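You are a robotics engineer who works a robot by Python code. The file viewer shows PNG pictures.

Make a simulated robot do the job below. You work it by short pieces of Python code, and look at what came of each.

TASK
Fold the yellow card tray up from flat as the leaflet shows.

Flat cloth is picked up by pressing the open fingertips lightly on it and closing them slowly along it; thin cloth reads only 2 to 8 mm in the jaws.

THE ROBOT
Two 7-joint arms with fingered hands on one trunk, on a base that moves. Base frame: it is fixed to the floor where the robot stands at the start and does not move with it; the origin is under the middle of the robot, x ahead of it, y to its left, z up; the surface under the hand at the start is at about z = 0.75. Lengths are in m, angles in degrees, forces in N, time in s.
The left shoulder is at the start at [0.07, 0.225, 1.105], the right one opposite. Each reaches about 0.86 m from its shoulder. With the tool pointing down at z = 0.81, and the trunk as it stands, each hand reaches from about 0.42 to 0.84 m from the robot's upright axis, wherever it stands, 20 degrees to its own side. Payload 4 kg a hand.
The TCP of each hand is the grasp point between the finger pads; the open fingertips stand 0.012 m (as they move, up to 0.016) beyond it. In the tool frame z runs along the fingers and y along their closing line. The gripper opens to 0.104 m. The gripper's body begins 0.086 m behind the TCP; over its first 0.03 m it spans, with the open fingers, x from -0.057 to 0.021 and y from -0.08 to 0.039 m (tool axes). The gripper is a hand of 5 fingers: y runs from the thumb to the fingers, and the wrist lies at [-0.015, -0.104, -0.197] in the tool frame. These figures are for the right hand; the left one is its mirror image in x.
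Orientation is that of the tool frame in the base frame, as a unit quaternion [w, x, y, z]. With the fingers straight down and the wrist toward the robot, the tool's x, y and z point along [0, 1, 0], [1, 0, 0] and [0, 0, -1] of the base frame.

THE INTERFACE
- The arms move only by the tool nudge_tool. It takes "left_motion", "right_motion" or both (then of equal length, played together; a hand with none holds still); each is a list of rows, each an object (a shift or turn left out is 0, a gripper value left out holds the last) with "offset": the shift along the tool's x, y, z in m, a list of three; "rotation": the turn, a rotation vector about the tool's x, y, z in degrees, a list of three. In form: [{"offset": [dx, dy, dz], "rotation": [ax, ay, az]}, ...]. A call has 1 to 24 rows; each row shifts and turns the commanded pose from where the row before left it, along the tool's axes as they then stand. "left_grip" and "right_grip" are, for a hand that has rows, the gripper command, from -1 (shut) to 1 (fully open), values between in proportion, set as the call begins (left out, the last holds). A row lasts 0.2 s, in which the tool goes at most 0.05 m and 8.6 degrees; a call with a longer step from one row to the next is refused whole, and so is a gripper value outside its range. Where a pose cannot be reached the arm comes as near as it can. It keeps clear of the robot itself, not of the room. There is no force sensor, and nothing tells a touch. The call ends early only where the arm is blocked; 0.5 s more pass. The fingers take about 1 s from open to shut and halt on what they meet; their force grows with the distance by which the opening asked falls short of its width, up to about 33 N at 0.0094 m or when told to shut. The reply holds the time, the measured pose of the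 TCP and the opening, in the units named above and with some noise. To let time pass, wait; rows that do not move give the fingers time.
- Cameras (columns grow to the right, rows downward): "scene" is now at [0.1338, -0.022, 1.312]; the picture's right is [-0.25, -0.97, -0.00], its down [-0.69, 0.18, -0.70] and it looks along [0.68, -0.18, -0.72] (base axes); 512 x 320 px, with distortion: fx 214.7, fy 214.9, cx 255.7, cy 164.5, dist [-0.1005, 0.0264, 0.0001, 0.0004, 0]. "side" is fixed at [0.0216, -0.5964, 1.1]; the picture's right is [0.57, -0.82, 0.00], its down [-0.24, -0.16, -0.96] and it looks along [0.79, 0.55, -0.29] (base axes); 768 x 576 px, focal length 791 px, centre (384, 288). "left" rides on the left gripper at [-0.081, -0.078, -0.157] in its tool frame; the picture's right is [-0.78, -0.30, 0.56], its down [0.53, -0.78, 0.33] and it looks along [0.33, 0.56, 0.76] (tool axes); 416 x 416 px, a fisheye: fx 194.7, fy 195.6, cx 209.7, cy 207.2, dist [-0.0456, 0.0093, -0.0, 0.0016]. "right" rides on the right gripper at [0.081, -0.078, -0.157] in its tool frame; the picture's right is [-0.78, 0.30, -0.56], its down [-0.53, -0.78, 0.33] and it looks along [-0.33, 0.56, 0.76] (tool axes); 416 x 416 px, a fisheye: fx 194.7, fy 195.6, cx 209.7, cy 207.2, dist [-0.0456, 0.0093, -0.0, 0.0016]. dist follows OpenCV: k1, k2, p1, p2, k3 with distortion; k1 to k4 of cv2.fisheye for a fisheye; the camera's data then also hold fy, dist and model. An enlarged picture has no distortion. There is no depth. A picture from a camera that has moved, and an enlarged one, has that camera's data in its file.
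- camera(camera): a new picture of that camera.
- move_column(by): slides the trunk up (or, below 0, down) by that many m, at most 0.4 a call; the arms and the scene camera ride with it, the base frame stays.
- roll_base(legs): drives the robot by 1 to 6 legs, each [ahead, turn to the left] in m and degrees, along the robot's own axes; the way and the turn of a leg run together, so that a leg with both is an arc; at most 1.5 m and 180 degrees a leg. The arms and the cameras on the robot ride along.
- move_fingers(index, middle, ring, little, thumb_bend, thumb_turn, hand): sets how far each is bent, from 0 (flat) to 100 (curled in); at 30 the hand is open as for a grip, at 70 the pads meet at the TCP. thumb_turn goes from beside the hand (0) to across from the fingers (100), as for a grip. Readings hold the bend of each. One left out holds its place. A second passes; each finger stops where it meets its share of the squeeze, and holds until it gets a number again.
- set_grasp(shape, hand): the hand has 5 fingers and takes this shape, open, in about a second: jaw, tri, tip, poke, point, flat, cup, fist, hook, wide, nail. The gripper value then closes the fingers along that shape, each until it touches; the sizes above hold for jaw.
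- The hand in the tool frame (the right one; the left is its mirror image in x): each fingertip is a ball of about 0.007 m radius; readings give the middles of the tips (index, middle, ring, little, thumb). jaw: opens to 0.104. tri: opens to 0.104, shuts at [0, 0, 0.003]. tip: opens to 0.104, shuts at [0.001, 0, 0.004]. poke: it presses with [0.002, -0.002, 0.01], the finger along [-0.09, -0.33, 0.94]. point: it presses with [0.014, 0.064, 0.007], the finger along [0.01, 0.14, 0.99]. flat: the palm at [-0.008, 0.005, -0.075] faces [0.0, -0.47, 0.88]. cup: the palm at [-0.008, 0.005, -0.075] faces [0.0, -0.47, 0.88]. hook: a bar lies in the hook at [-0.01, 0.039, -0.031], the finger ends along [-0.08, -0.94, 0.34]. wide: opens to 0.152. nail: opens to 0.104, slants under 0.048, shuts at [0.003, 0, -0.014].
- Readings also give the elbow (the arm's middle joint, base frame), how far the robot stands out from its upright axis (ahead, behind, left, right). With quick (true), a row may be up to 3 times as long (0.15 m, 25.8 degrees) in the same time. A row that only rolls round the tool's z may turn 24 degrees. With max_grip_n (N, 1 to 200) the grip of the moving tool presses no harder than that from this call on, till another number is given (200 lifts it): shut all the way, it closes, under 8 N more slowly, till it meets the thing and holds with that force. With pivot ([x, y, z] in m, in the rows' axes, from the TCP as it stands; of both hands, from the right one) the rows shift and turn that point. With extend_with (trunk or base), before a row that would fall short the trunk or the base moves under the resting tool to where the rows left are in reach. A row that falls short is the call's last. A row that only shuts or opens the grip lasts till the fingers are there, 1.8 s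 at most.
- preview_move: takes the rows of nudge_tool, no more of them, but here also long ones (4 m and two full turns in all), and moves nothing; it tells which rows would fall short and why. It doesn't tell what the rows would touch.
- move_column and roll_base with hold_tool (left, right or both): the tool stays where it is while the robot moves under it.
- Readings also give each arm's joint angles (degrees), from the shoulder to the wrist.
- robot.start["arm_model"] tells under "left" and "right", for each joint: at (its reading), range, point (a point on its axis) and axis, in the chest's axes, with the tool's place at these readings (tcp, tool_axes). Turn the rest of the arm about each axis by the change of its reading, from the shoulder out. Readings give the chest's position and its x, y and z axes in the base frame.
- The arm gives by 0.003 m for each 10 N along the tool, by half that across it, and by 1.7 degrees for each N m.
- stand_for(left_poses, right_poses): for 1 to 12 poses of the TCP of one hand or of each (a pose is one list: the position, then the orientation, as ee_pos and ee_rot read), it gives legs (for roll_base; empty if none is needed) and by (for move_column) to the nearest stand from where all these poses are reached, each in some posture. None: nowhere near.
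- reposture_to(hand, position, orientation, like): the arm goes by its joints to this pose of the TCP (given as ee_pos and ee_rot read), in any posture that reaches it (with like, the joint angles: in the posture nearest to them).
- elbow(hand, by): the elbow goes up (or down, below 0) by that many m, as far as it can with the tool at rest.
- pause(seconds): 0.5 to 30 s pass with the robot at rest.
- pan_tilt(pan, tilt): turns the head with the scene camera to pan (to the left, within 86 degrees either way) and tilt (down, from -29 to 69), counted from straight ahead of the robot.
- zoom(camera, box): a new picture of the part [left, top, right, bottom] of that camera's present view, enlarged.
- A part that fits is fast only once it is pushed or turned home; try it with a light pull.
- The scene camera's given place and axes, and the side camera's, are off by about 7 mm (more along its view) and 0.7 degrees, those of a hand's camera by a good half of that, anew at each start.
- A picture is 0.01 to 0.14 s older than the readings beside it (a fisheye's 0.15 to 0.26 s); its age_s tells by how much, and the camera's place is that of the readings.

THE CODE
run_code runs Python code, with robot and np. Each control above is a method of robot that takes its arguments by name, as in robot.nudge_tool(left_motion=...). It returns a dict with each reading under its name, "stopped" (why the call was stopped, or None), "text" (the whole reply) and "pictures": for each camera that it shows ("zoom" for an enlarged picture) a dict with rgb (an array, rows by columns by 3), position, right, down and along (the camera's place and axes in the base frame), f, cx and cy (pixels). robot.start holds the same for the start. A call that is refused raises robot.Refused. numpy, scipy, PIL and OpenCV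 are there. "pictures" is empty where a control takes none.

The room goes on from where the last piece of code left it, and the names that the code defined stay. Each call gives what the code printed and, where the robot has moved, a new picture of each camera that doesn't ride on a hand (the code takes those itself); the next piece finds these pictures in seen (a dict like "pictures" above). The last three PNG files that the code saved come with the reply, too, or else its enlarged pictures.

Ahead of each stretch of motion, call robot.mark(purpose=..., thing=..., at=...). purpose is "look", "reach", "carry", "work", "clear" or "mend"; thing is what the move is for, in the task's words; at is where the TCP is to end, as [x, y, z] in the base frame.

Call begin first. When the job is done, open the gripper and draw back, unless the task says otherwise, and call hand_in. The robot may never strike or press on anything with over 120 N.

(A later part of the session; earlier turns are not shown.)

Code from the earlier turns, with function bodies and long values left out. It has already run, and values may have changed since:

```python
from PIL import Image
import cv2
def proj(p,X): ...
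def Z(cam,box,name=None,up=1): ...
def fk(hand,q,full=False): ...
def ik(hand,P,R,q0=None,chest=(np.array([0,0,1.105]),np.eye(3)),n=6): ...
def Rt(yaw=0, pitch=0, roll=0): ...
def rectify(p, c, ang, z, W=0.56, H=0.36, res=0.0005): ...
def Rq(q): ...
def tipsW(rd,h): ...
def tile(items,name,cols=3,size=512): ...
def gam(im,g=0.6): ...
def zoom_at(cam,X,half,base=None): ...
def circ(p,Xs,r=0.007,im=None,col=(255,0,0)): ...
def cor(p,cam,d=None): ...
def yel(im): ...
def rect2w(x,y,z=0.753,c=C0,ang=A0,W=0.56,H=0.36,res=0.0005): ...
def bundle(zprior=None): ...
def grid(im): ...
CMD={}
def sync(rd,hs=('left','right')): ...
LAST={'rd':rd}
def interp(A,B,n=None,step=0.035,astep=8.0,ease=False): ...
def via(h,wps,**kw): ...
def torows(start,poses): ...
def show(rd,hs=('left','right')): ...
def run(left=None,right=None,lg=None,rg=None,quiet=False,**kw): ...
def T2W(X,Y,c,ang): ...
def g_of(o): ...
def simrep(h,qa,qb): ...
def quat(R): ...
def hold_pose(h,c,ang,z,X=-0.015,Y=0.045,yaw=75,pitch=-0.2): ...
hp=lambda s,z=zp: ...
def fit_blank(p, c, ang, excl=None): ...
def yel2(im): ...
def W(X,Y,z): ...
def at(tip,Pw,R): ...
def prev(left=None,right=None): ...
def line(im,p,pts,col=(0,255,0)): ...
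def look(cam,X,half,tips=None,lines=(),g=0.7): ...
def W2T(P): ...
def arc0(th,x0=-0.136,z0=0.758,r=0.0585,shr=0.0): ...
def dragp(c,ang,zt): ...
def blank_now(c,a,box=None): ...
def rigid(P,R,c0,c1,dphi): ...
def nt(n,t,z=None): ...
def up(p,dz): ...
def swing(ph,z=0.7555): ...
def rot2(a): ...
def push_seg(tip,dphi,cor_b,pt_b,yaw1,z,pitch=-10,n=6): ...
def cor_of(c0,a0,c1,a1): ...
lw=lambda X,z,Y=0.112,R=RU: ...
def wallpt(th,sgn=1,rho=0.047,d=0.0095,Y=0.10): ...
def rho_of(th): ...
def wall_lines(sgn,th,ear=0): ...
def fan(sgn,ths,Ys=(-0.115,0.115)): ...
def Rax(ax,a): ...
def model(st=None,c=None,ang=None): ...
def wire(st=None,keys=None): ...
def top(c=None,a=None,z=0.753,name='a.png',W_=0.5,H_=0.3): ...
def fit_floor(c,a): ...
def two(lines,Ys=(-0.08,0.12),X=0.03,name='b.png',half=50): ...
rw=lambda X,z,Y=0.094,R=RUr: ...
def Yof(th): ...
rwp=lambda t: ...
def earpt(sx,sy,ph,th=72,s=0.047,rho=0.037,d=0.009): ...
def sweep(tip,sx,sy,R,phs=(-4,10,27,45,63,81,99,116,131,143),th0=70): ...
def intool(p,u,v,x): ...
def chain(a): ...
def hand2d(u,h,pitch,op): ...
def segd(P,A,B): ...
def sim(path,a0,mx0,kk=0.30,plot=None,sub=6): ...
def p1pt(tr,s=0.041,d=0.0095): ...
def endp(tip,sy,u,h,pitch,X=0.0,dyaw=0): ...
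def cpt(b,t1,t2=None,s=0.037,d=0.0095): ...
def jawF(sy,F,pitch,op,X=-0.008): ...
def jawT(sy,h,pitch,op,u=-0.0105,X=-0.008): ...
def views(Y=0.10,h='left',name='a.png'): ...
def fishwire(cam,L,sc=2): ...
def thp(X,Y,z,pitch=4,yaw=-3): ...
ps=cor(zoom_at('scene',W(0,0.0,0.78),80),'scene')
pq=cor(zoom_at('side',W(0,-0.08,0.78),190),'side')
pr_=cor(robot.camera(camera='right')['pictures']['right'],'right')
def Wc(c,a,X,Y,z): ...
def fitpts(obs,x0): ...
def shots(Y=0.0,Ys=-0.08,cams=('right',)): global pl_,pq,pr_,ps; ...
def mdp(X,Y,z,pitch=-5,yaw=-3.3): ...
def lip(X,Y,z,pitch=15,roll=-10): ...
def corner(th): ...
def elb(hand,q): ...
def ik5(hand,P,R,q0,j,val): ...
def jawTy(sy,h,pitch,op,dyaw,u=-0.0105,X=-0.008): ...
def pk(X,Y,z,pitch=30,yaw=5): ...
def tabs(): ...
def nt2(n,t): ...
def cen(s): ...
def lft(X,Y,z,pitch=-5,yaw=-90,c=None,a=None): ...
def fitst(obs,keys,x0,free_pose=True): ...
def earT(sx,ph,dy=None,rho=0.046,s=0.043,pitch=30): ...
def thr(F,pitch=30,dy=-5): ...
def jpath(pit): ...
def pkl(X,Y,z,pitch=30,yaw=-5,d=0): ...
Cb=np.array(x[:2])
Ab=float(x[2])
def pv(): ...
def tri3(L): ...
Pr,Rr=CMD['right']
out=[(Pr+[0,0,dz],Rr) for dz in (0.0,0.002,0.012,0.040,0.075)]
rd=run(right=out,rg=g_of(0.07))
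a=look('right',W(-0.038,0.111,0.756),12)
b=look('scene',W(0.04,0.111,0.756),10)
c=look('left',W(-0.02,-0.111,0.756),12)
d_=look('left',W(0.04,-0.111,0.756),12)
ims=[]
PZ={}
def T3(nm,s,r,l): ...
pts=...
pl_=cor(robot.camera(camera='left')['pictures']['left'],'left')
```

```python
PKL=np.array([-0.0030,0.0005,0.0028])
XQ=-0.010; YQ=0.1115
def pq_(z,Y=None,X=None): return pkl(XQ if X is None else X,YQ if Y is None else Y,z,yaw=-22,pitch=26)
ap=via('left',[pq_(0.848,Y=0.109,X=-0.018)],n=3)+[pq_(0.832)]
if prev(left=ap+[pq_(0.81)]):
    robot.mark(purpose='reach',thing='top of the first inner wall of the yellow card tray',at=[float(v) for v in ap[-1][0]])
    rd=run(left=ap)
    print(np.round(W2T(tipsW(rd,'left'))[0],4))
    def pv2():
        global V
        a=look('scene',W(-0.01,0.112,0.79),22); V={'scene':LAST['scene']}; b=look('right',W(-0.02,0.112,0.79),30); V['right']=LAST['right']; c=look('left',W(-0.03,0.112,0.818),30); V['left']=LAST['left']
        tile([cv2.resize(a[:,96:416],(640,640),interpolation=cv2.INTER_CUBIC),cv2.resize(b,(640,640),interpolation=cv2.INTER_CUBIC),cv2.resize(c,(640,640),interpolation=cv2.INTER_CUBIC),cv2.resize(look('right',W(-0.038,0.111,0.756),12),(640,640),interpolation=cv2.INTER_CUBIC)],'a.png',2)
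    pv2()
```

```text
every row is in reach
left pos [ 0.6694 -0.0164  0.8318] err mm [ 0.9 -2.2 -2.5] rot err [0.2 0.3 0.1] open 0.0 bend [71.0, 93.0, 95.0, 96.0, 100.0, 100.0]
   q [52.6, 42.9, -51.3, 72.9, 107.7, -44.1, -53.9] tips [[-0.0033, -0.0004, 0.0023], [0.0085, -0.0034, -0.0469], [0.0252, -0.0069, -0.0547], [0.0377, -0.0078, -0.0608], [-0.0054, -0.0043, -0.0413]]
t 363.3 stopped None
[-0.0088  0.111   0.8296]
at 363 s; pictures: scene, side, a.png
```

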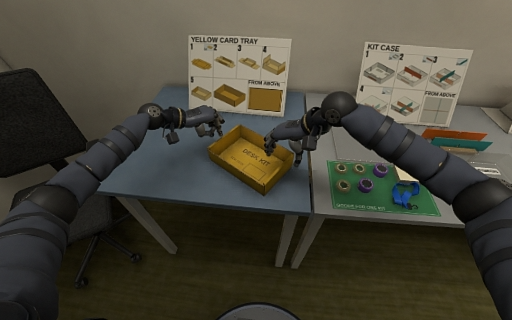

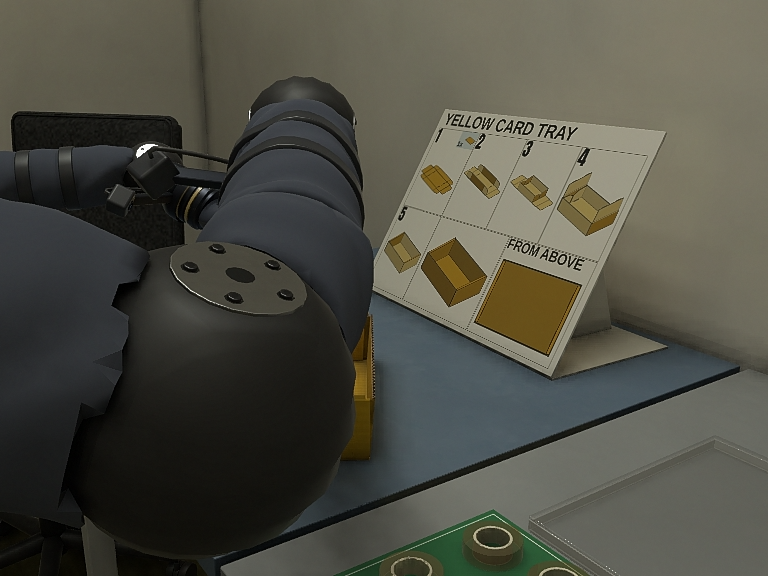

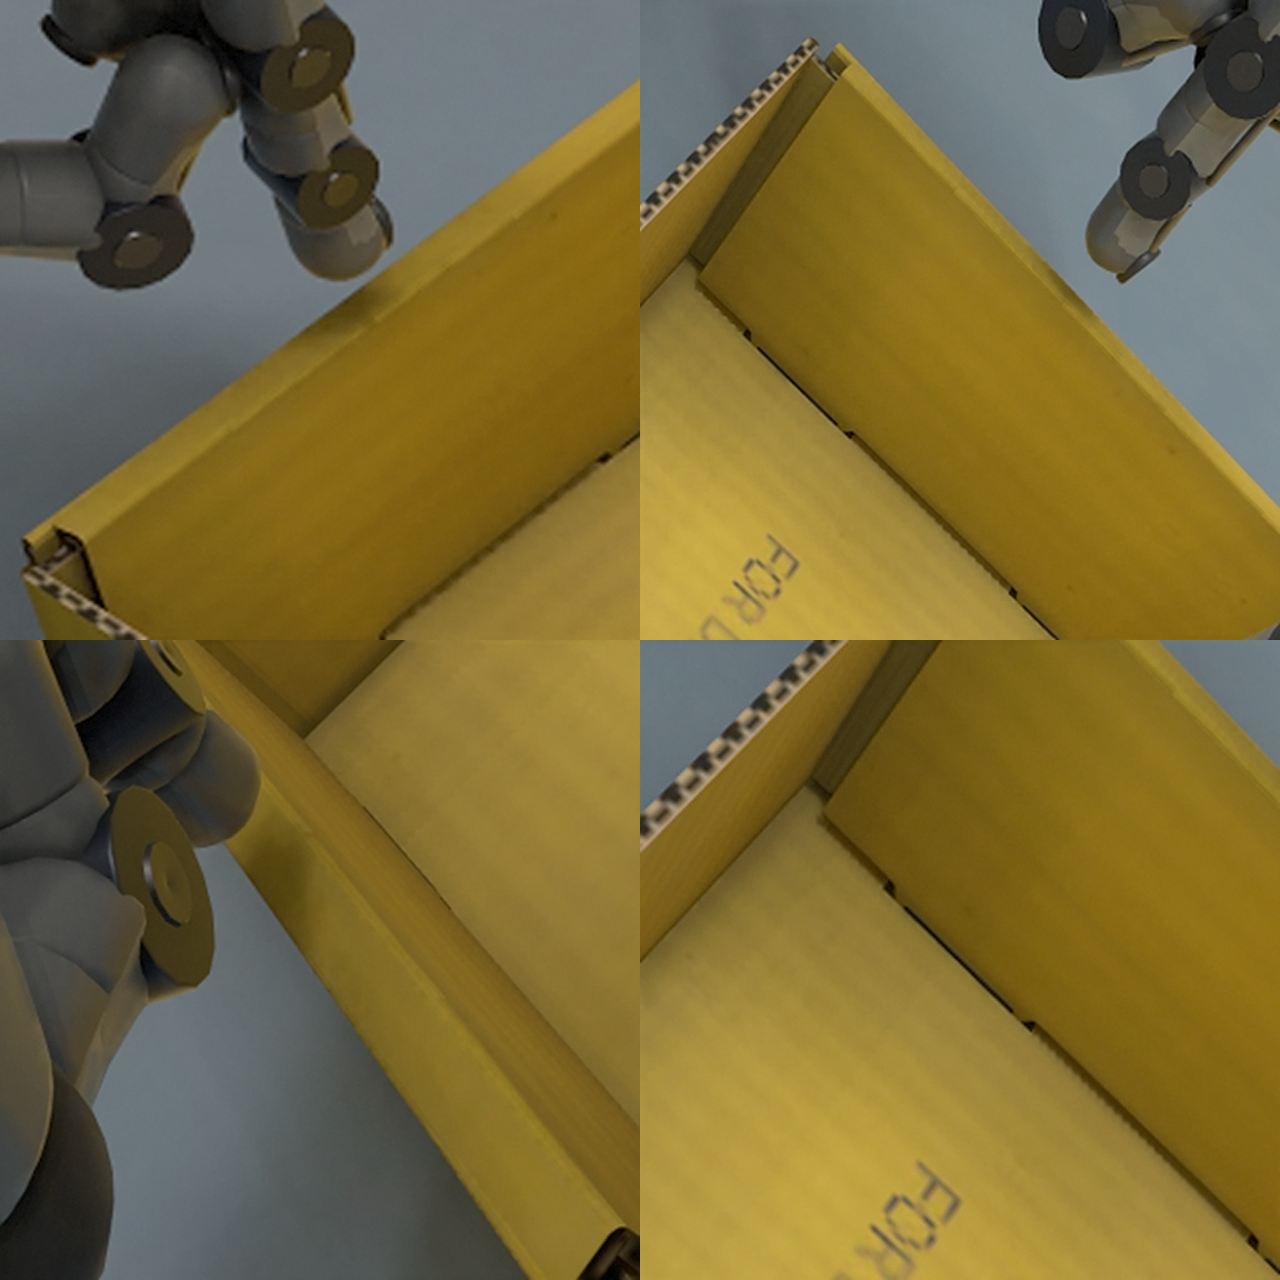

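```python
f_,r2=tri3([(V['scene'],(263.5,116.5)),(V['right'],(310.7,158)),(V['left'],(134.5,97.5))]); e,r1=tri3([(V['scene'],(136,270)),(V['right'],(127.4,48)),(V['left'],(406,381))])
print('tip',W2T(f_).round(4),r2,'edge',W2T(e).round(4),r1)
dy=float(W2T(e)[0,1]-0.0004+0.0015-W2T(f_)[0,1]); print(dy)
if abs(dy)<0.004:
    YQ+=dy
    pp=[pq_(z) for z in (0.826,0.820,0.815,0.811,0.8085)]
    robot.mark(purpose='work',thing='top of the first inner wall, tabs home into their slots',at=[float(v) for v in pp[-1][0]])
    rd=run(left=pp)
    print(np.round(W2T(tipsW(rd,'left'))[0],4))
    pv2()
```

```text
tip [[-0.0096  0.115   0.8294]] [-0.1  1.5 -0.3  0.2 -1.8 -0.8] edge [[-0.0682  0.1108  0.8147]] [-0.5  1.7  0.4 -0.1 -1.  -0.7]
-0.0030765223273648
left pos [ 0.6664 -0.0155  0.8184] err mm [0.3 0.6 7.6] rot err [-0.9 -0.   0.2] open 0.0 bend [70.0, 93.0, 95.0, 96.0, 100.0, 100.0]
   q [50.4, 42.3, -50.1, 72.3, 108.6, -43.2, -56.5] tips [[-0.0019, 0.0011, 0.0028], [0.0085, -0.0034, -0.0469], [0.0252, -0.0069, -0.0547], [0.0377, -0.0078, -0.0608], [-0.0067, -0.0038, -0.0413]]
t 364.8 stopped None
[-0.0093  0.1098  0.8164]
at 365 s; pictures: scene, side, a.png
```

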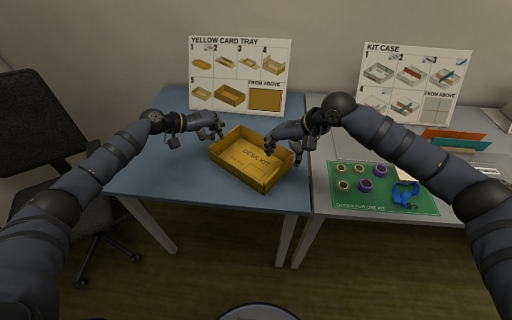

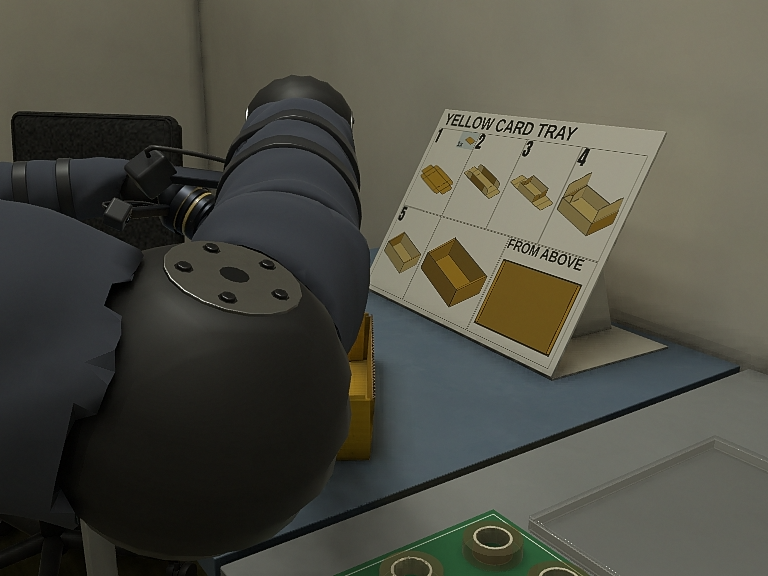

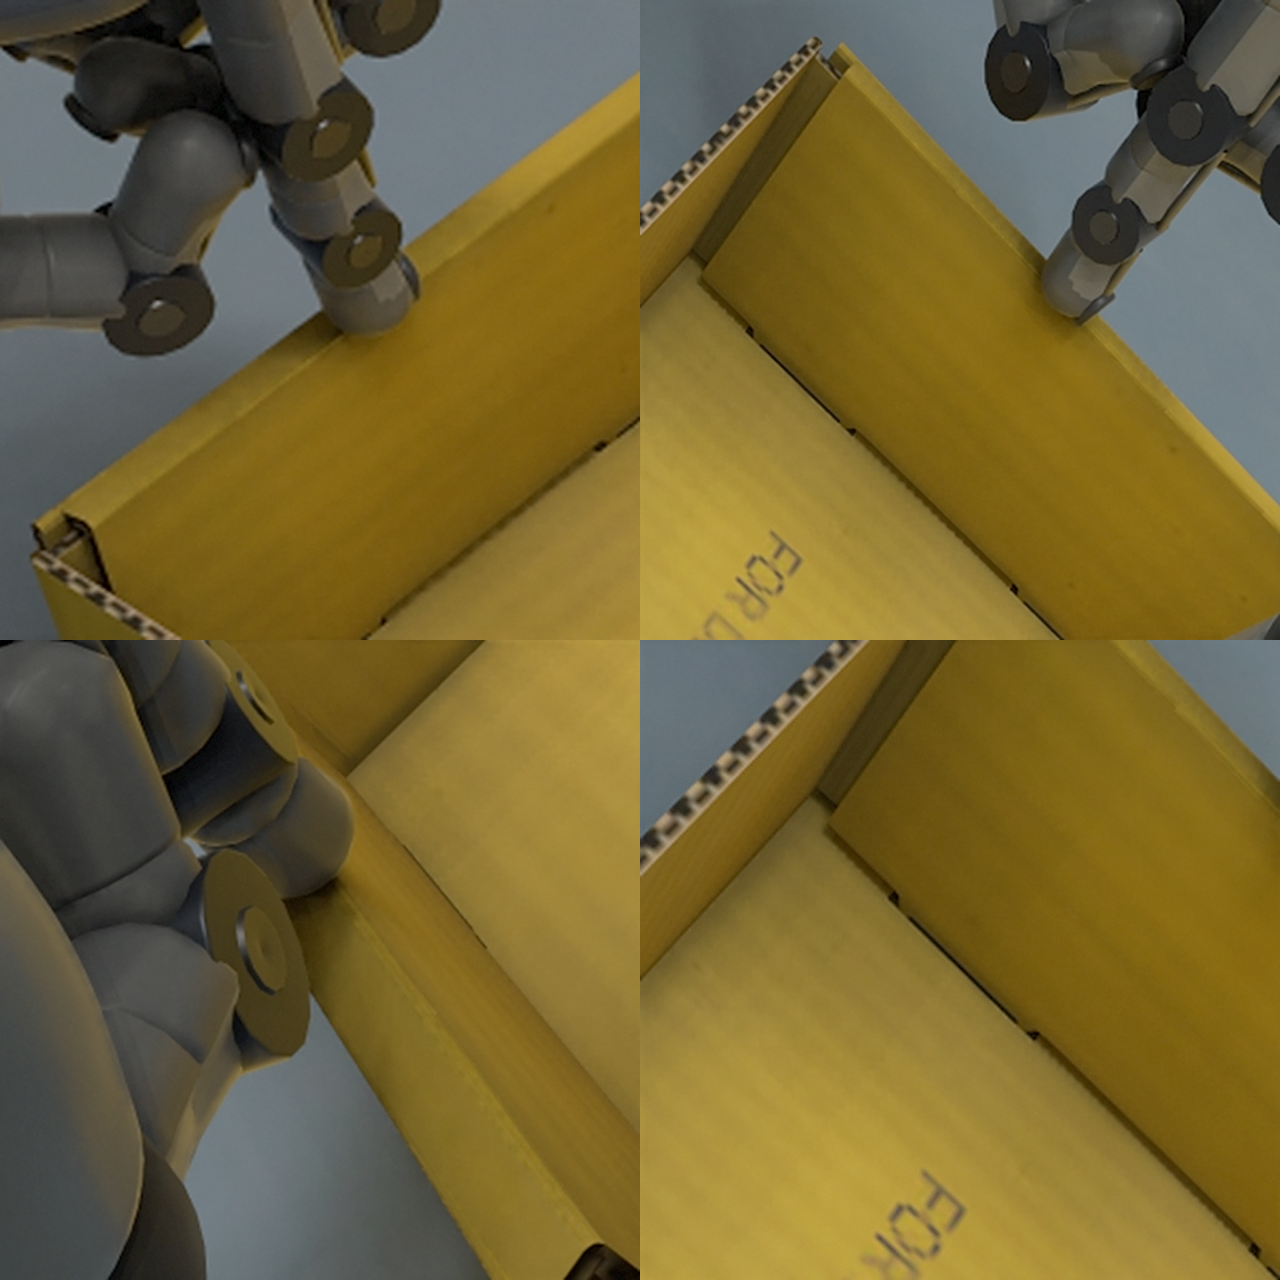

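```python
shots(0.03,0.0,cams=('right',))
CP=np.array(rd['chest position']); CA=np.array(rd['chest axes']).T
def rp(X,Y,z,pitch,dy=0): return at(np.array([0,0,0.003]),W(X,Y,z),Rt(Ab+90+dy,pitch))
q0=np.array(rd['right_joint angles'])
for pit in (0,8,15,22):
    for dy in (0,6):
        for z in (0.778,0.845):
            P,R=rp(0.02,0.114,z,pit,dy); q,e=ik5('right',P,R,q0,2,-68); print(pit,dy,z,q.round(0),round(e,1))
q0=np.array(rd['left_joint angles']); P,R=pkl(-0.04,0.111,0.81,yaw=-5,pitch=30); print(ik5('left',P,R,q0,2,-50))
```

```text
0 0 0.778 [ 76. -24. -68.   7.  81. -46. -36.] 20.1
0 0 0.845 [ 82. -25. -68.   7.  83. -52. -33.] 11.9
0 6 0.778 [ 76. -24. -68.   7.  86. -48. -44.] 26.0
0 6 0.845 [ 82. -24. -68.   7.  87. -54. -41.] 17.8
8 0 0.778 [ 74. -23. -68.   7.  90. -41. -43.] 3.8
8 0 0.845 [ 77. -16. -68.  24.  81. -47. -27.] 0.0
8 6 0.778 [ 74. -22. -68.   7.  95. -44. -52.] 11.3
8 6 0.845 [ 81. -22. -68.   7.  95. -50. -47.] 1.6
15 0 0.778 [ 68. -13. -68.  27.  84. -35. -35.] 0.0
15 0 0.845 [ 73.  -8. -68.  38.  78. -41. -23.] 0.0
15 6 0.778 [ 73. -20. -68.   7. 105. -40. -61.] 0.7
15 6 0.845 [ 75. -11. -68.  30.  90. -43. -38.] 0.0
22 0 0.778 [ 65.  -8. -68.  36.  87. -29. -37.] 0.0
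22 0 0.845 [ 69.  -4. -68.  45.  78. -34. -22.] 0.0
22 6 0.778 [ 67. -11. -68.  25. 104. -34. -57.] 0.0
22 6 0.845 [ 71.  -6. -68.  38.  93. -37. -40.] 0.0
(array([ 40.4816,  51.6042, -50.    ,  91.3221,  81.2875, -22.8572,
       -21.225 ]), np.float64(8.538480554822184e-11))
at 365 s; pictures: a.png, b.png, c.png
```

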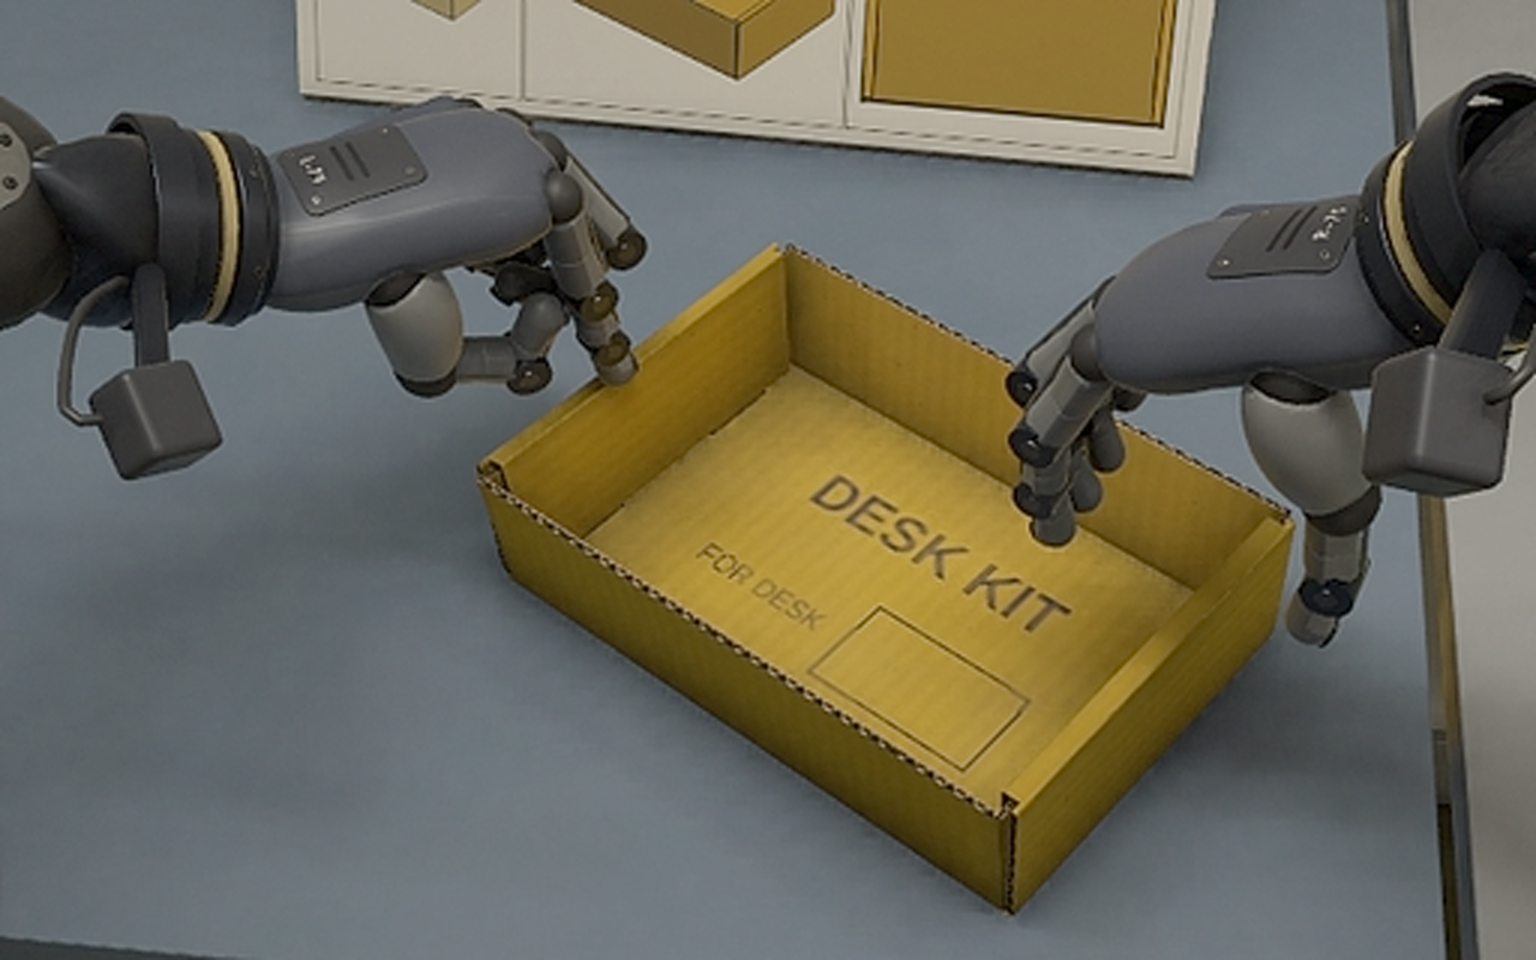

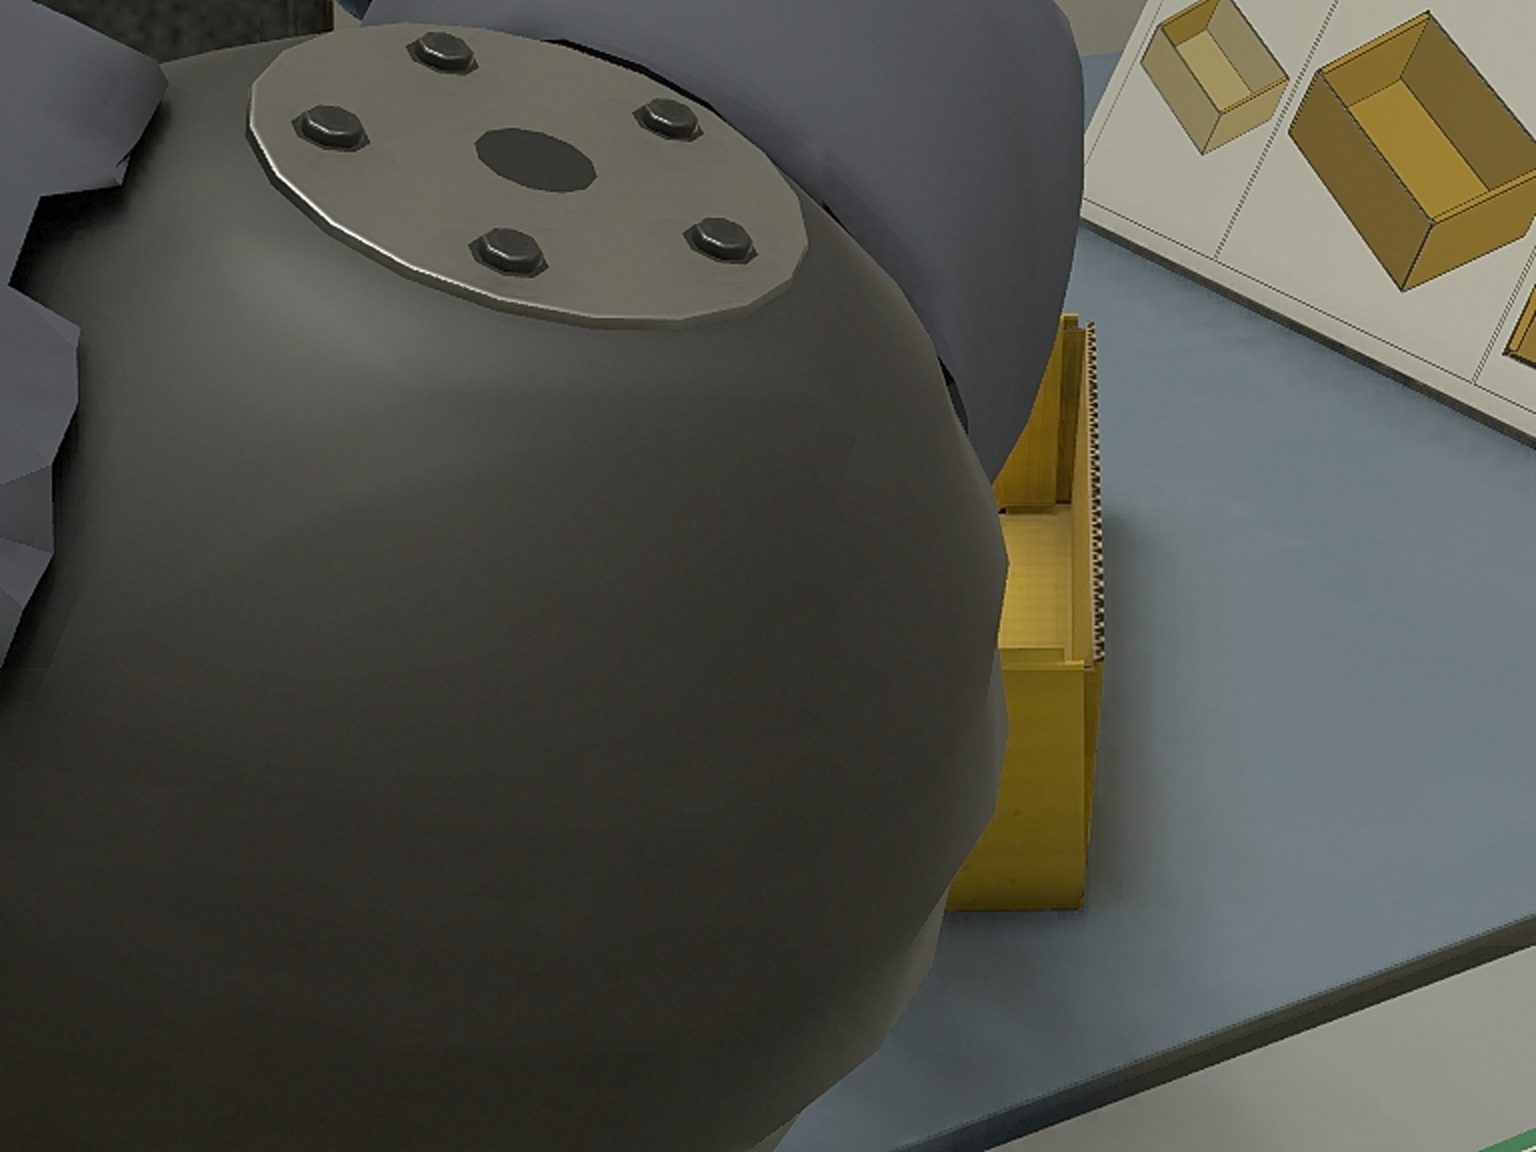

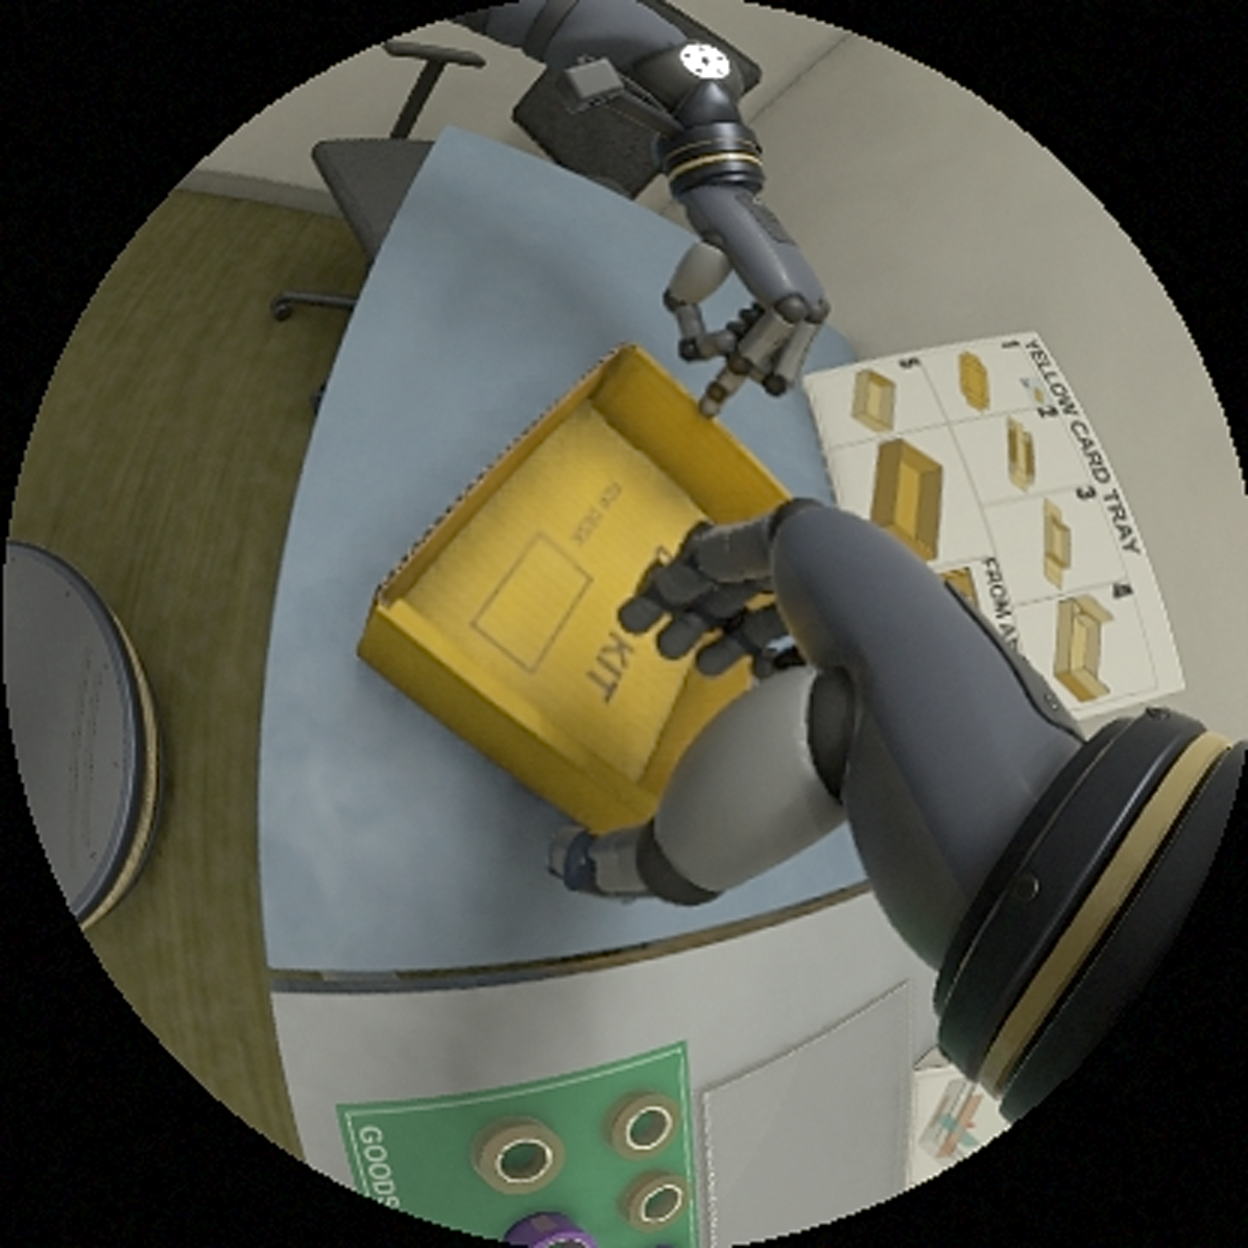

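```python
obs=[(ps,3,(481,481),('w',-1,1)),(ps,3,(1005,815),('w',-1,-1)),(ps,3,(790,247),('w',1,1)),(ps,3,(1287,516),('w',1,-1)),(pq,2,(1091,324),('w',1,1)),(pq,2,(1099,660),('w',1,-1)),
(pq,2,(1083,908),('p',0.0775,-0.119,0.7515)),(ps,3,(1013,911),('p',-0.0775,-0.119,0.7515)),(pr_,3,(359,654),('p',-0.0775,-0.119,0.7515)),(pr_,3,(379,594),('w',-1,-1))]
x=fitpts(obs,[Cb[0],Cb[1],Ab,85,85]); print(W2T(np.r_[x[:2],0.75]), x[2]-Ab)
tipW=tipsW(rd,'left')[0]
Cb=np.array(x[:2]);Ab=float(x[2]); print('left tip',W2T(tipW).round(4),'cmd',W2T(CMD['left'][0]+CMD['left'][1]@PKL).round(4))
YL=float(W2T(tipW)[0,1])+0.001
Lp=[up(CMD['left'],dz) for dz in (0.008,0.022)]
Lp+=interp(Lp[-1],pkl(-0.042,YL,0.832,yaw=-5,pitch=30),n=5)
r0=rp(0.016,0.114,0.850,15); r1=rp(0.016,0.114,0.777,15)
Rp=interp(CMD['right'],r0,n=8)
Rd=interp(r0,r1,n=3)
print(prev(left=Lp,right=Rp+Rd))
```

```text
[  0.5886  -0.0968 -54.2146  85.8647  84.7305] res mm [-0.3 -0.8 -3.1  0.2  0.1  0.6  0.4 -1.  -0.2  0.3 -0.3 -0.2  0.1  0.
 -0.7  2.2  0.3  2.4  1.2  1.6]
[[0.0085 0.0016 0.75  ]] -0.6828517457196668
left tip [[-0.019   0.108   0.8164]] cmd [[-0.0197  0.1066  0.8085]]
every row is in reach
True
at 365 s; pictures: scene, side
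```

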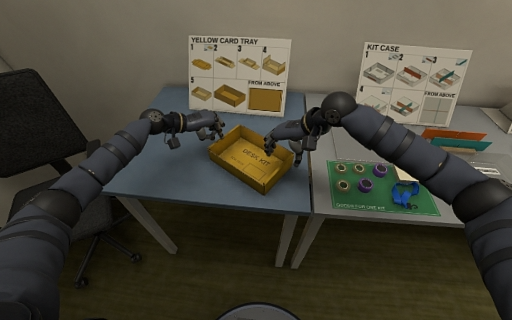

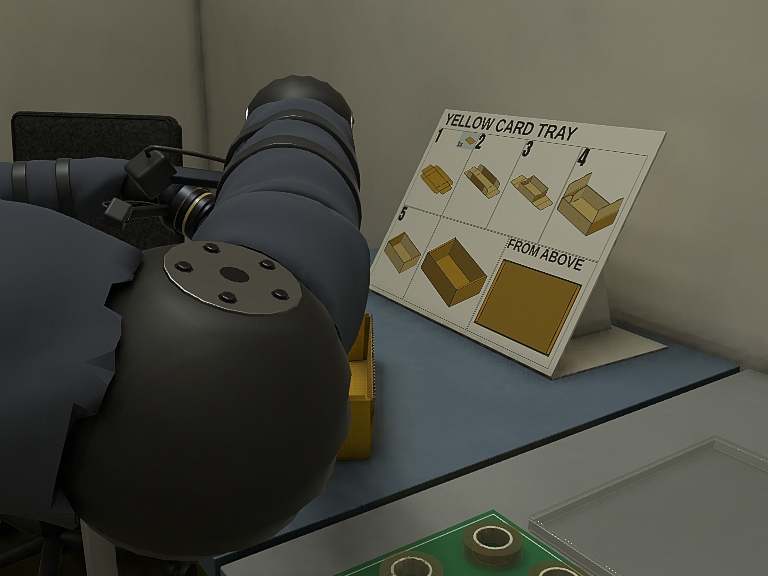

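```python
robot.mark(purpose='mend',thing='first inner wall of the yellow card tray, tabs not fully home',at=[float(v) for v in r0[0]])
rd=run(left=Lp,right=Rp,rg=g_of(0.045))
print(np.round(W2T(tipsW(rd,'left')),4)); print(np.round(W2T(tipsW(rd,'right')),4))
a=look('scene',W(0,0.10,0.81),50); b=gam(robot.camera(camera='right')['pictures']['right']['rgb'],0.7); c=gam(robot.camera(camera='left')['pictures']['left']['rgb'],0.7)
Image.fromarray(cv2.resize(a,None,fx=2,fy=2)).save('a.png');Image.fromarray(cv2.resize(b,None,fx=2,fy=2)).save('b.png');Image.fromarray(cv2.resize(c,None,fx=2,fy=2)).save('c.png')
```

```text
left pos [0.6561 0.0042 0.8336] err mm [ 2.   0.  -0.6] rot err [-0.1  0.2  0.1] open 0.0 bend [71.0, 93.0, 95.0, 96.0, 100.0, 100.0]
   q [49.5, 53.9, -59.5, 91.4, 84.2, -20.6, -18.1] tips [[-0.0019, 0.0011, 0.0028], [0.0085, -0.0034, -0.0469], [0.0252, -0.0069, -0.0547], [0.0377, -0.0078, -0.0608], [-0.0067, -0.0038, -0.0413]]
right pos [ 0.689  -0.0438  0.8555] err mm [-0.8 -0.2  2.6] rot err [-0.2  0.1 -0.2] open 0.0442 bend [53.0, 53.0, 52.0, 53.0, 52.0, 100.0]
   q [75.1, -7.7, -72.4, 38.0, 81.5, -40.1, -20.5] tips [[0.006, 0.0287, 0.004], [-0.0114, 0.0294, 0.0041], [-0.0263, 0.03, 0.0004], [-0.0422, 0.0322, -0.0122], [-0.0008, -0.0296, 0.004]]
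t 366.9 stopped None
[[-0.0403  0.1117  0.8317]
 [-0.068   0.1247  0.8725]
 [-0.0735  0.1419  0.8774]
 [-0.0762  0.1547  0.8822]
 [-0.0669  0.1093  0.8675]]
[[0.0098 0.1412 0.859 ]
 [0.0272 0.1419 0.8591]
 [0.0421 0.1414 0.8628]
 [0.058  0.1403 0.8756]
 [0.0165 0.0848 0.8441]]
at 367 s; pictures: scene, side, a.png, b.png, c.png
```

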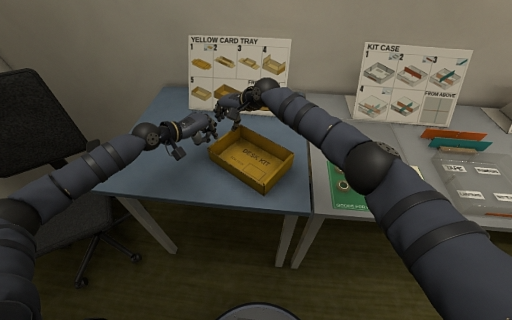

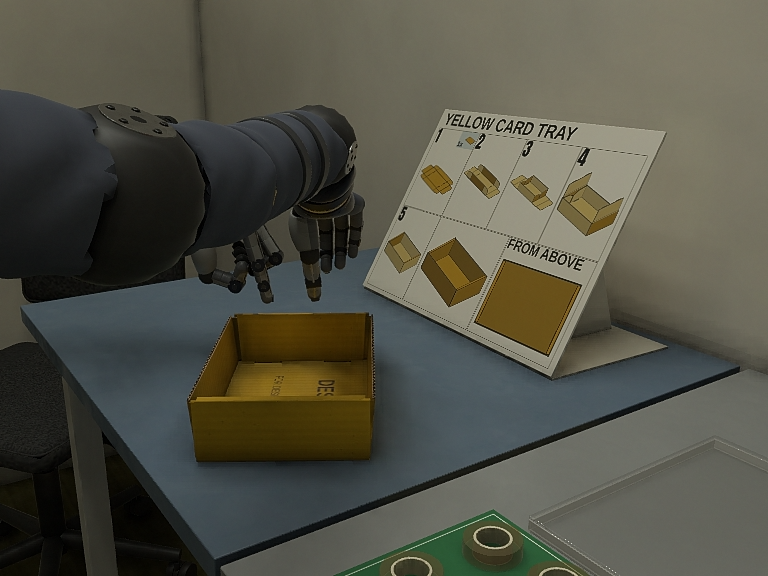

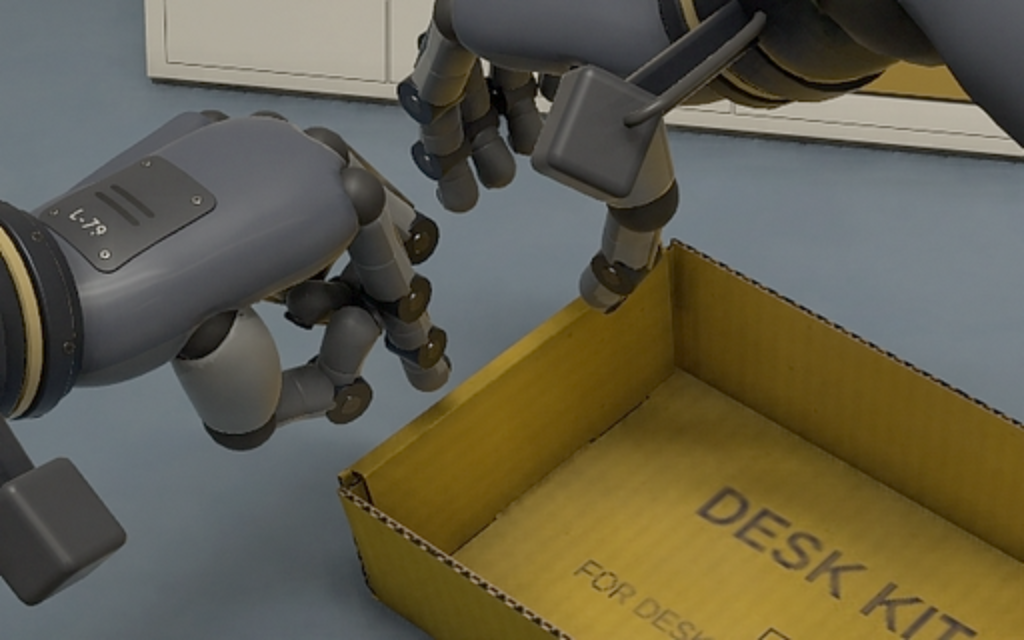

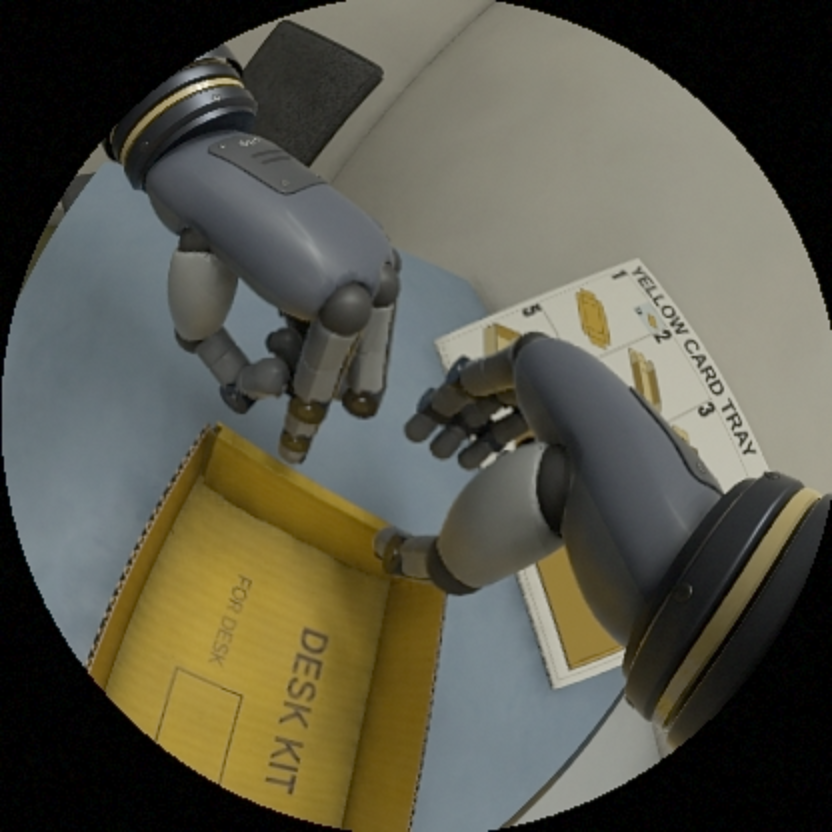

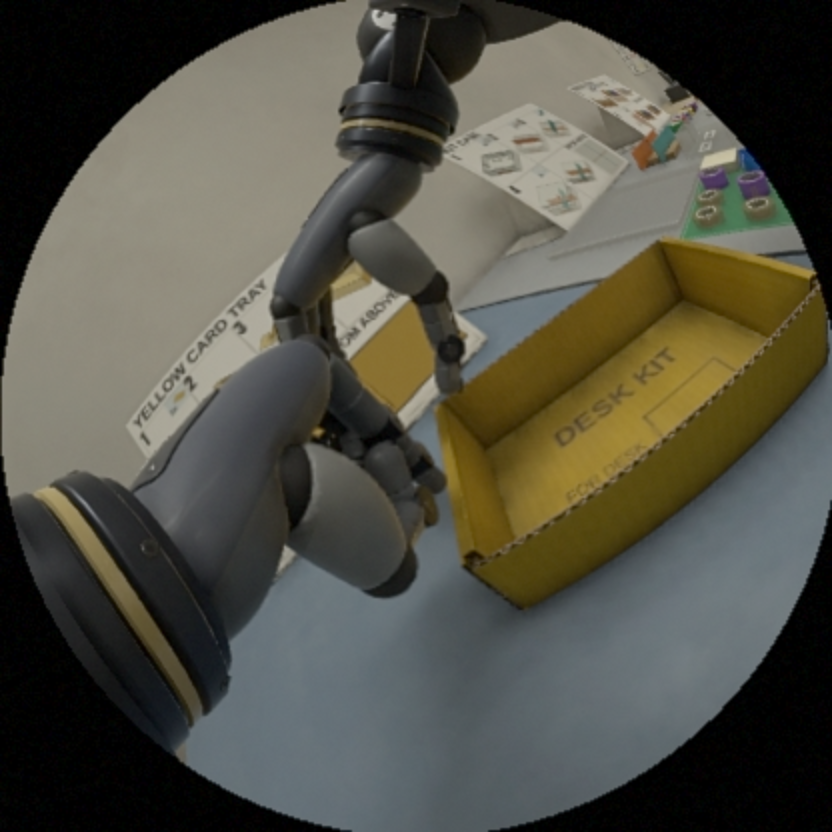

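```python
r1=rp(0.016,0.1145,0.775,15)
robot.mark(purpose='mend',thing='first inner wall of the yellow card tray, pressed out against the ears',at=[float(v) for v in r1[0]])
rd=run(right=interp(CMD['right'],r1,n=3))
print(np.round(W2T(tipsW(rd,'right')),4))
if not rd['stopped'] and abs(rd['right_ee_pos'][2]-r1[0][2])<0.006:
    rd=run(right=[r1],rg=-1,max_grip_n=18); show(rd,['left'])
    print(np.round(W2T(tipsW(rd,'right')),4))
def pv3():
    global V
    V={}
    a=look('scene',W(-0.025,0.112,0.79),22); V['scene']=LAST['scene']; b=look('right',W(-0.04,0.112,0.80),50); V['right']=LAST['right']; c=look('left',W(-0.05,0.112,0.818),30); V['left']=LAST['left']
    d_=look('right',W(-0.04,0.111,0.756),20)
    tile([cv2.resize(a[:,96:416],(640,640),interpolation=cv2.INTER_CUBIC),cv2.resize(b,(640,640),interpolation=cv2.INTER_CUBIC),cv2.resize(c,(640,640),interpolation=cv2.INTER_CUBIC),cv2.resize(d_,(640,640),interpolation=cv2.INTER_CUBIC)],'a.png',2)
    Image.fromarray(cv2.resize(look('side',W(0,0.112,0.785),82),None,fx=1.6,fy=1.6,interpolation=cv2.INTER_CUBIC)).save('b.png'); V['side']=LAST['side']
pv3()
```

```text
right pos [ 0.6898 -0.043   0.7786] err mm [-0.4  0.3  0.7] rot err [-0.2  0.1 -0.2] open 0.0442 bend [53.0, 53.0, 52.0, 53.0, 52.0, 100.0]
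   q [69.9, -12.8, -73.8, 25.4, 90.2, -33.6, -35.1] tips [[0.006, 0.0287, 0.004], [-0.0114, 0.0294, 0.0041], [-0.0263, 0.03, 0.0004], [-0.0422, 0.0322, -0.0122], [-0.0008, -0.0296, 0.004]]
t 368.2 stopped None
[[0.0096 0.1423 0.7821]
 [0.027  0.143  0.7822]
 [0.0419 0.1426 0.7859]
 [0.0578 0.1414 0.7987]
 [0.0163 0.0859 0.7672]]
right pos [ 0.6883 -0.0438  0.7782] err mm [-1.9 -0.5  0.3] rot err [-0.2  0.2 -0.3] open 0.0052 bend [70.0, 70.0, 71.0, 71.0, 65.0, 100.0]
   q [70.0, -12.9, -73.8, 25.4, 90.2, -33.8, -35.1] tips [[0.0059, 0.0071, 0.0034], [-0.011, 0.0064, 0.0032], [-0.0275, 0.0059, 0.0001], [-0.0429, 0.0062, -0.0123], [0.0012, -0.0122, 0.0024]]
t 370.2 stopped None
left pos [0.6564 0.0045 0.8331] err mm [ 2.3  0.3 -1.1] rot err [-0.1  0.3  0.1] open 0.0 bend [71.0, 93.0, 95.0, 96.0, 100.0, 100.0]
   q [49.5, 53.9, -59.5, 91.4, 84.2, -20.8, -18.0] tips [[-0.0019, 0.0011, 0.0028], [0.0085, -0.0034, -0.0469], [0.0252, -0.0069, -0.0547], [0.0377, -0.0078, -0.0608], [-0.0067, -0.0038, -0.0413]]
t 370.2 stopped None
[[0.0095 0.1196 0.7767]
 [0.0263 0.1188 0.7767]
 [0.0428 0.1175 0.7796]
 [0.0582 0.1145 0.7917]
 [0.0141 0.1007 0.7728]]
at 370 s; pictures: scene, side, a.png, b.png
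```

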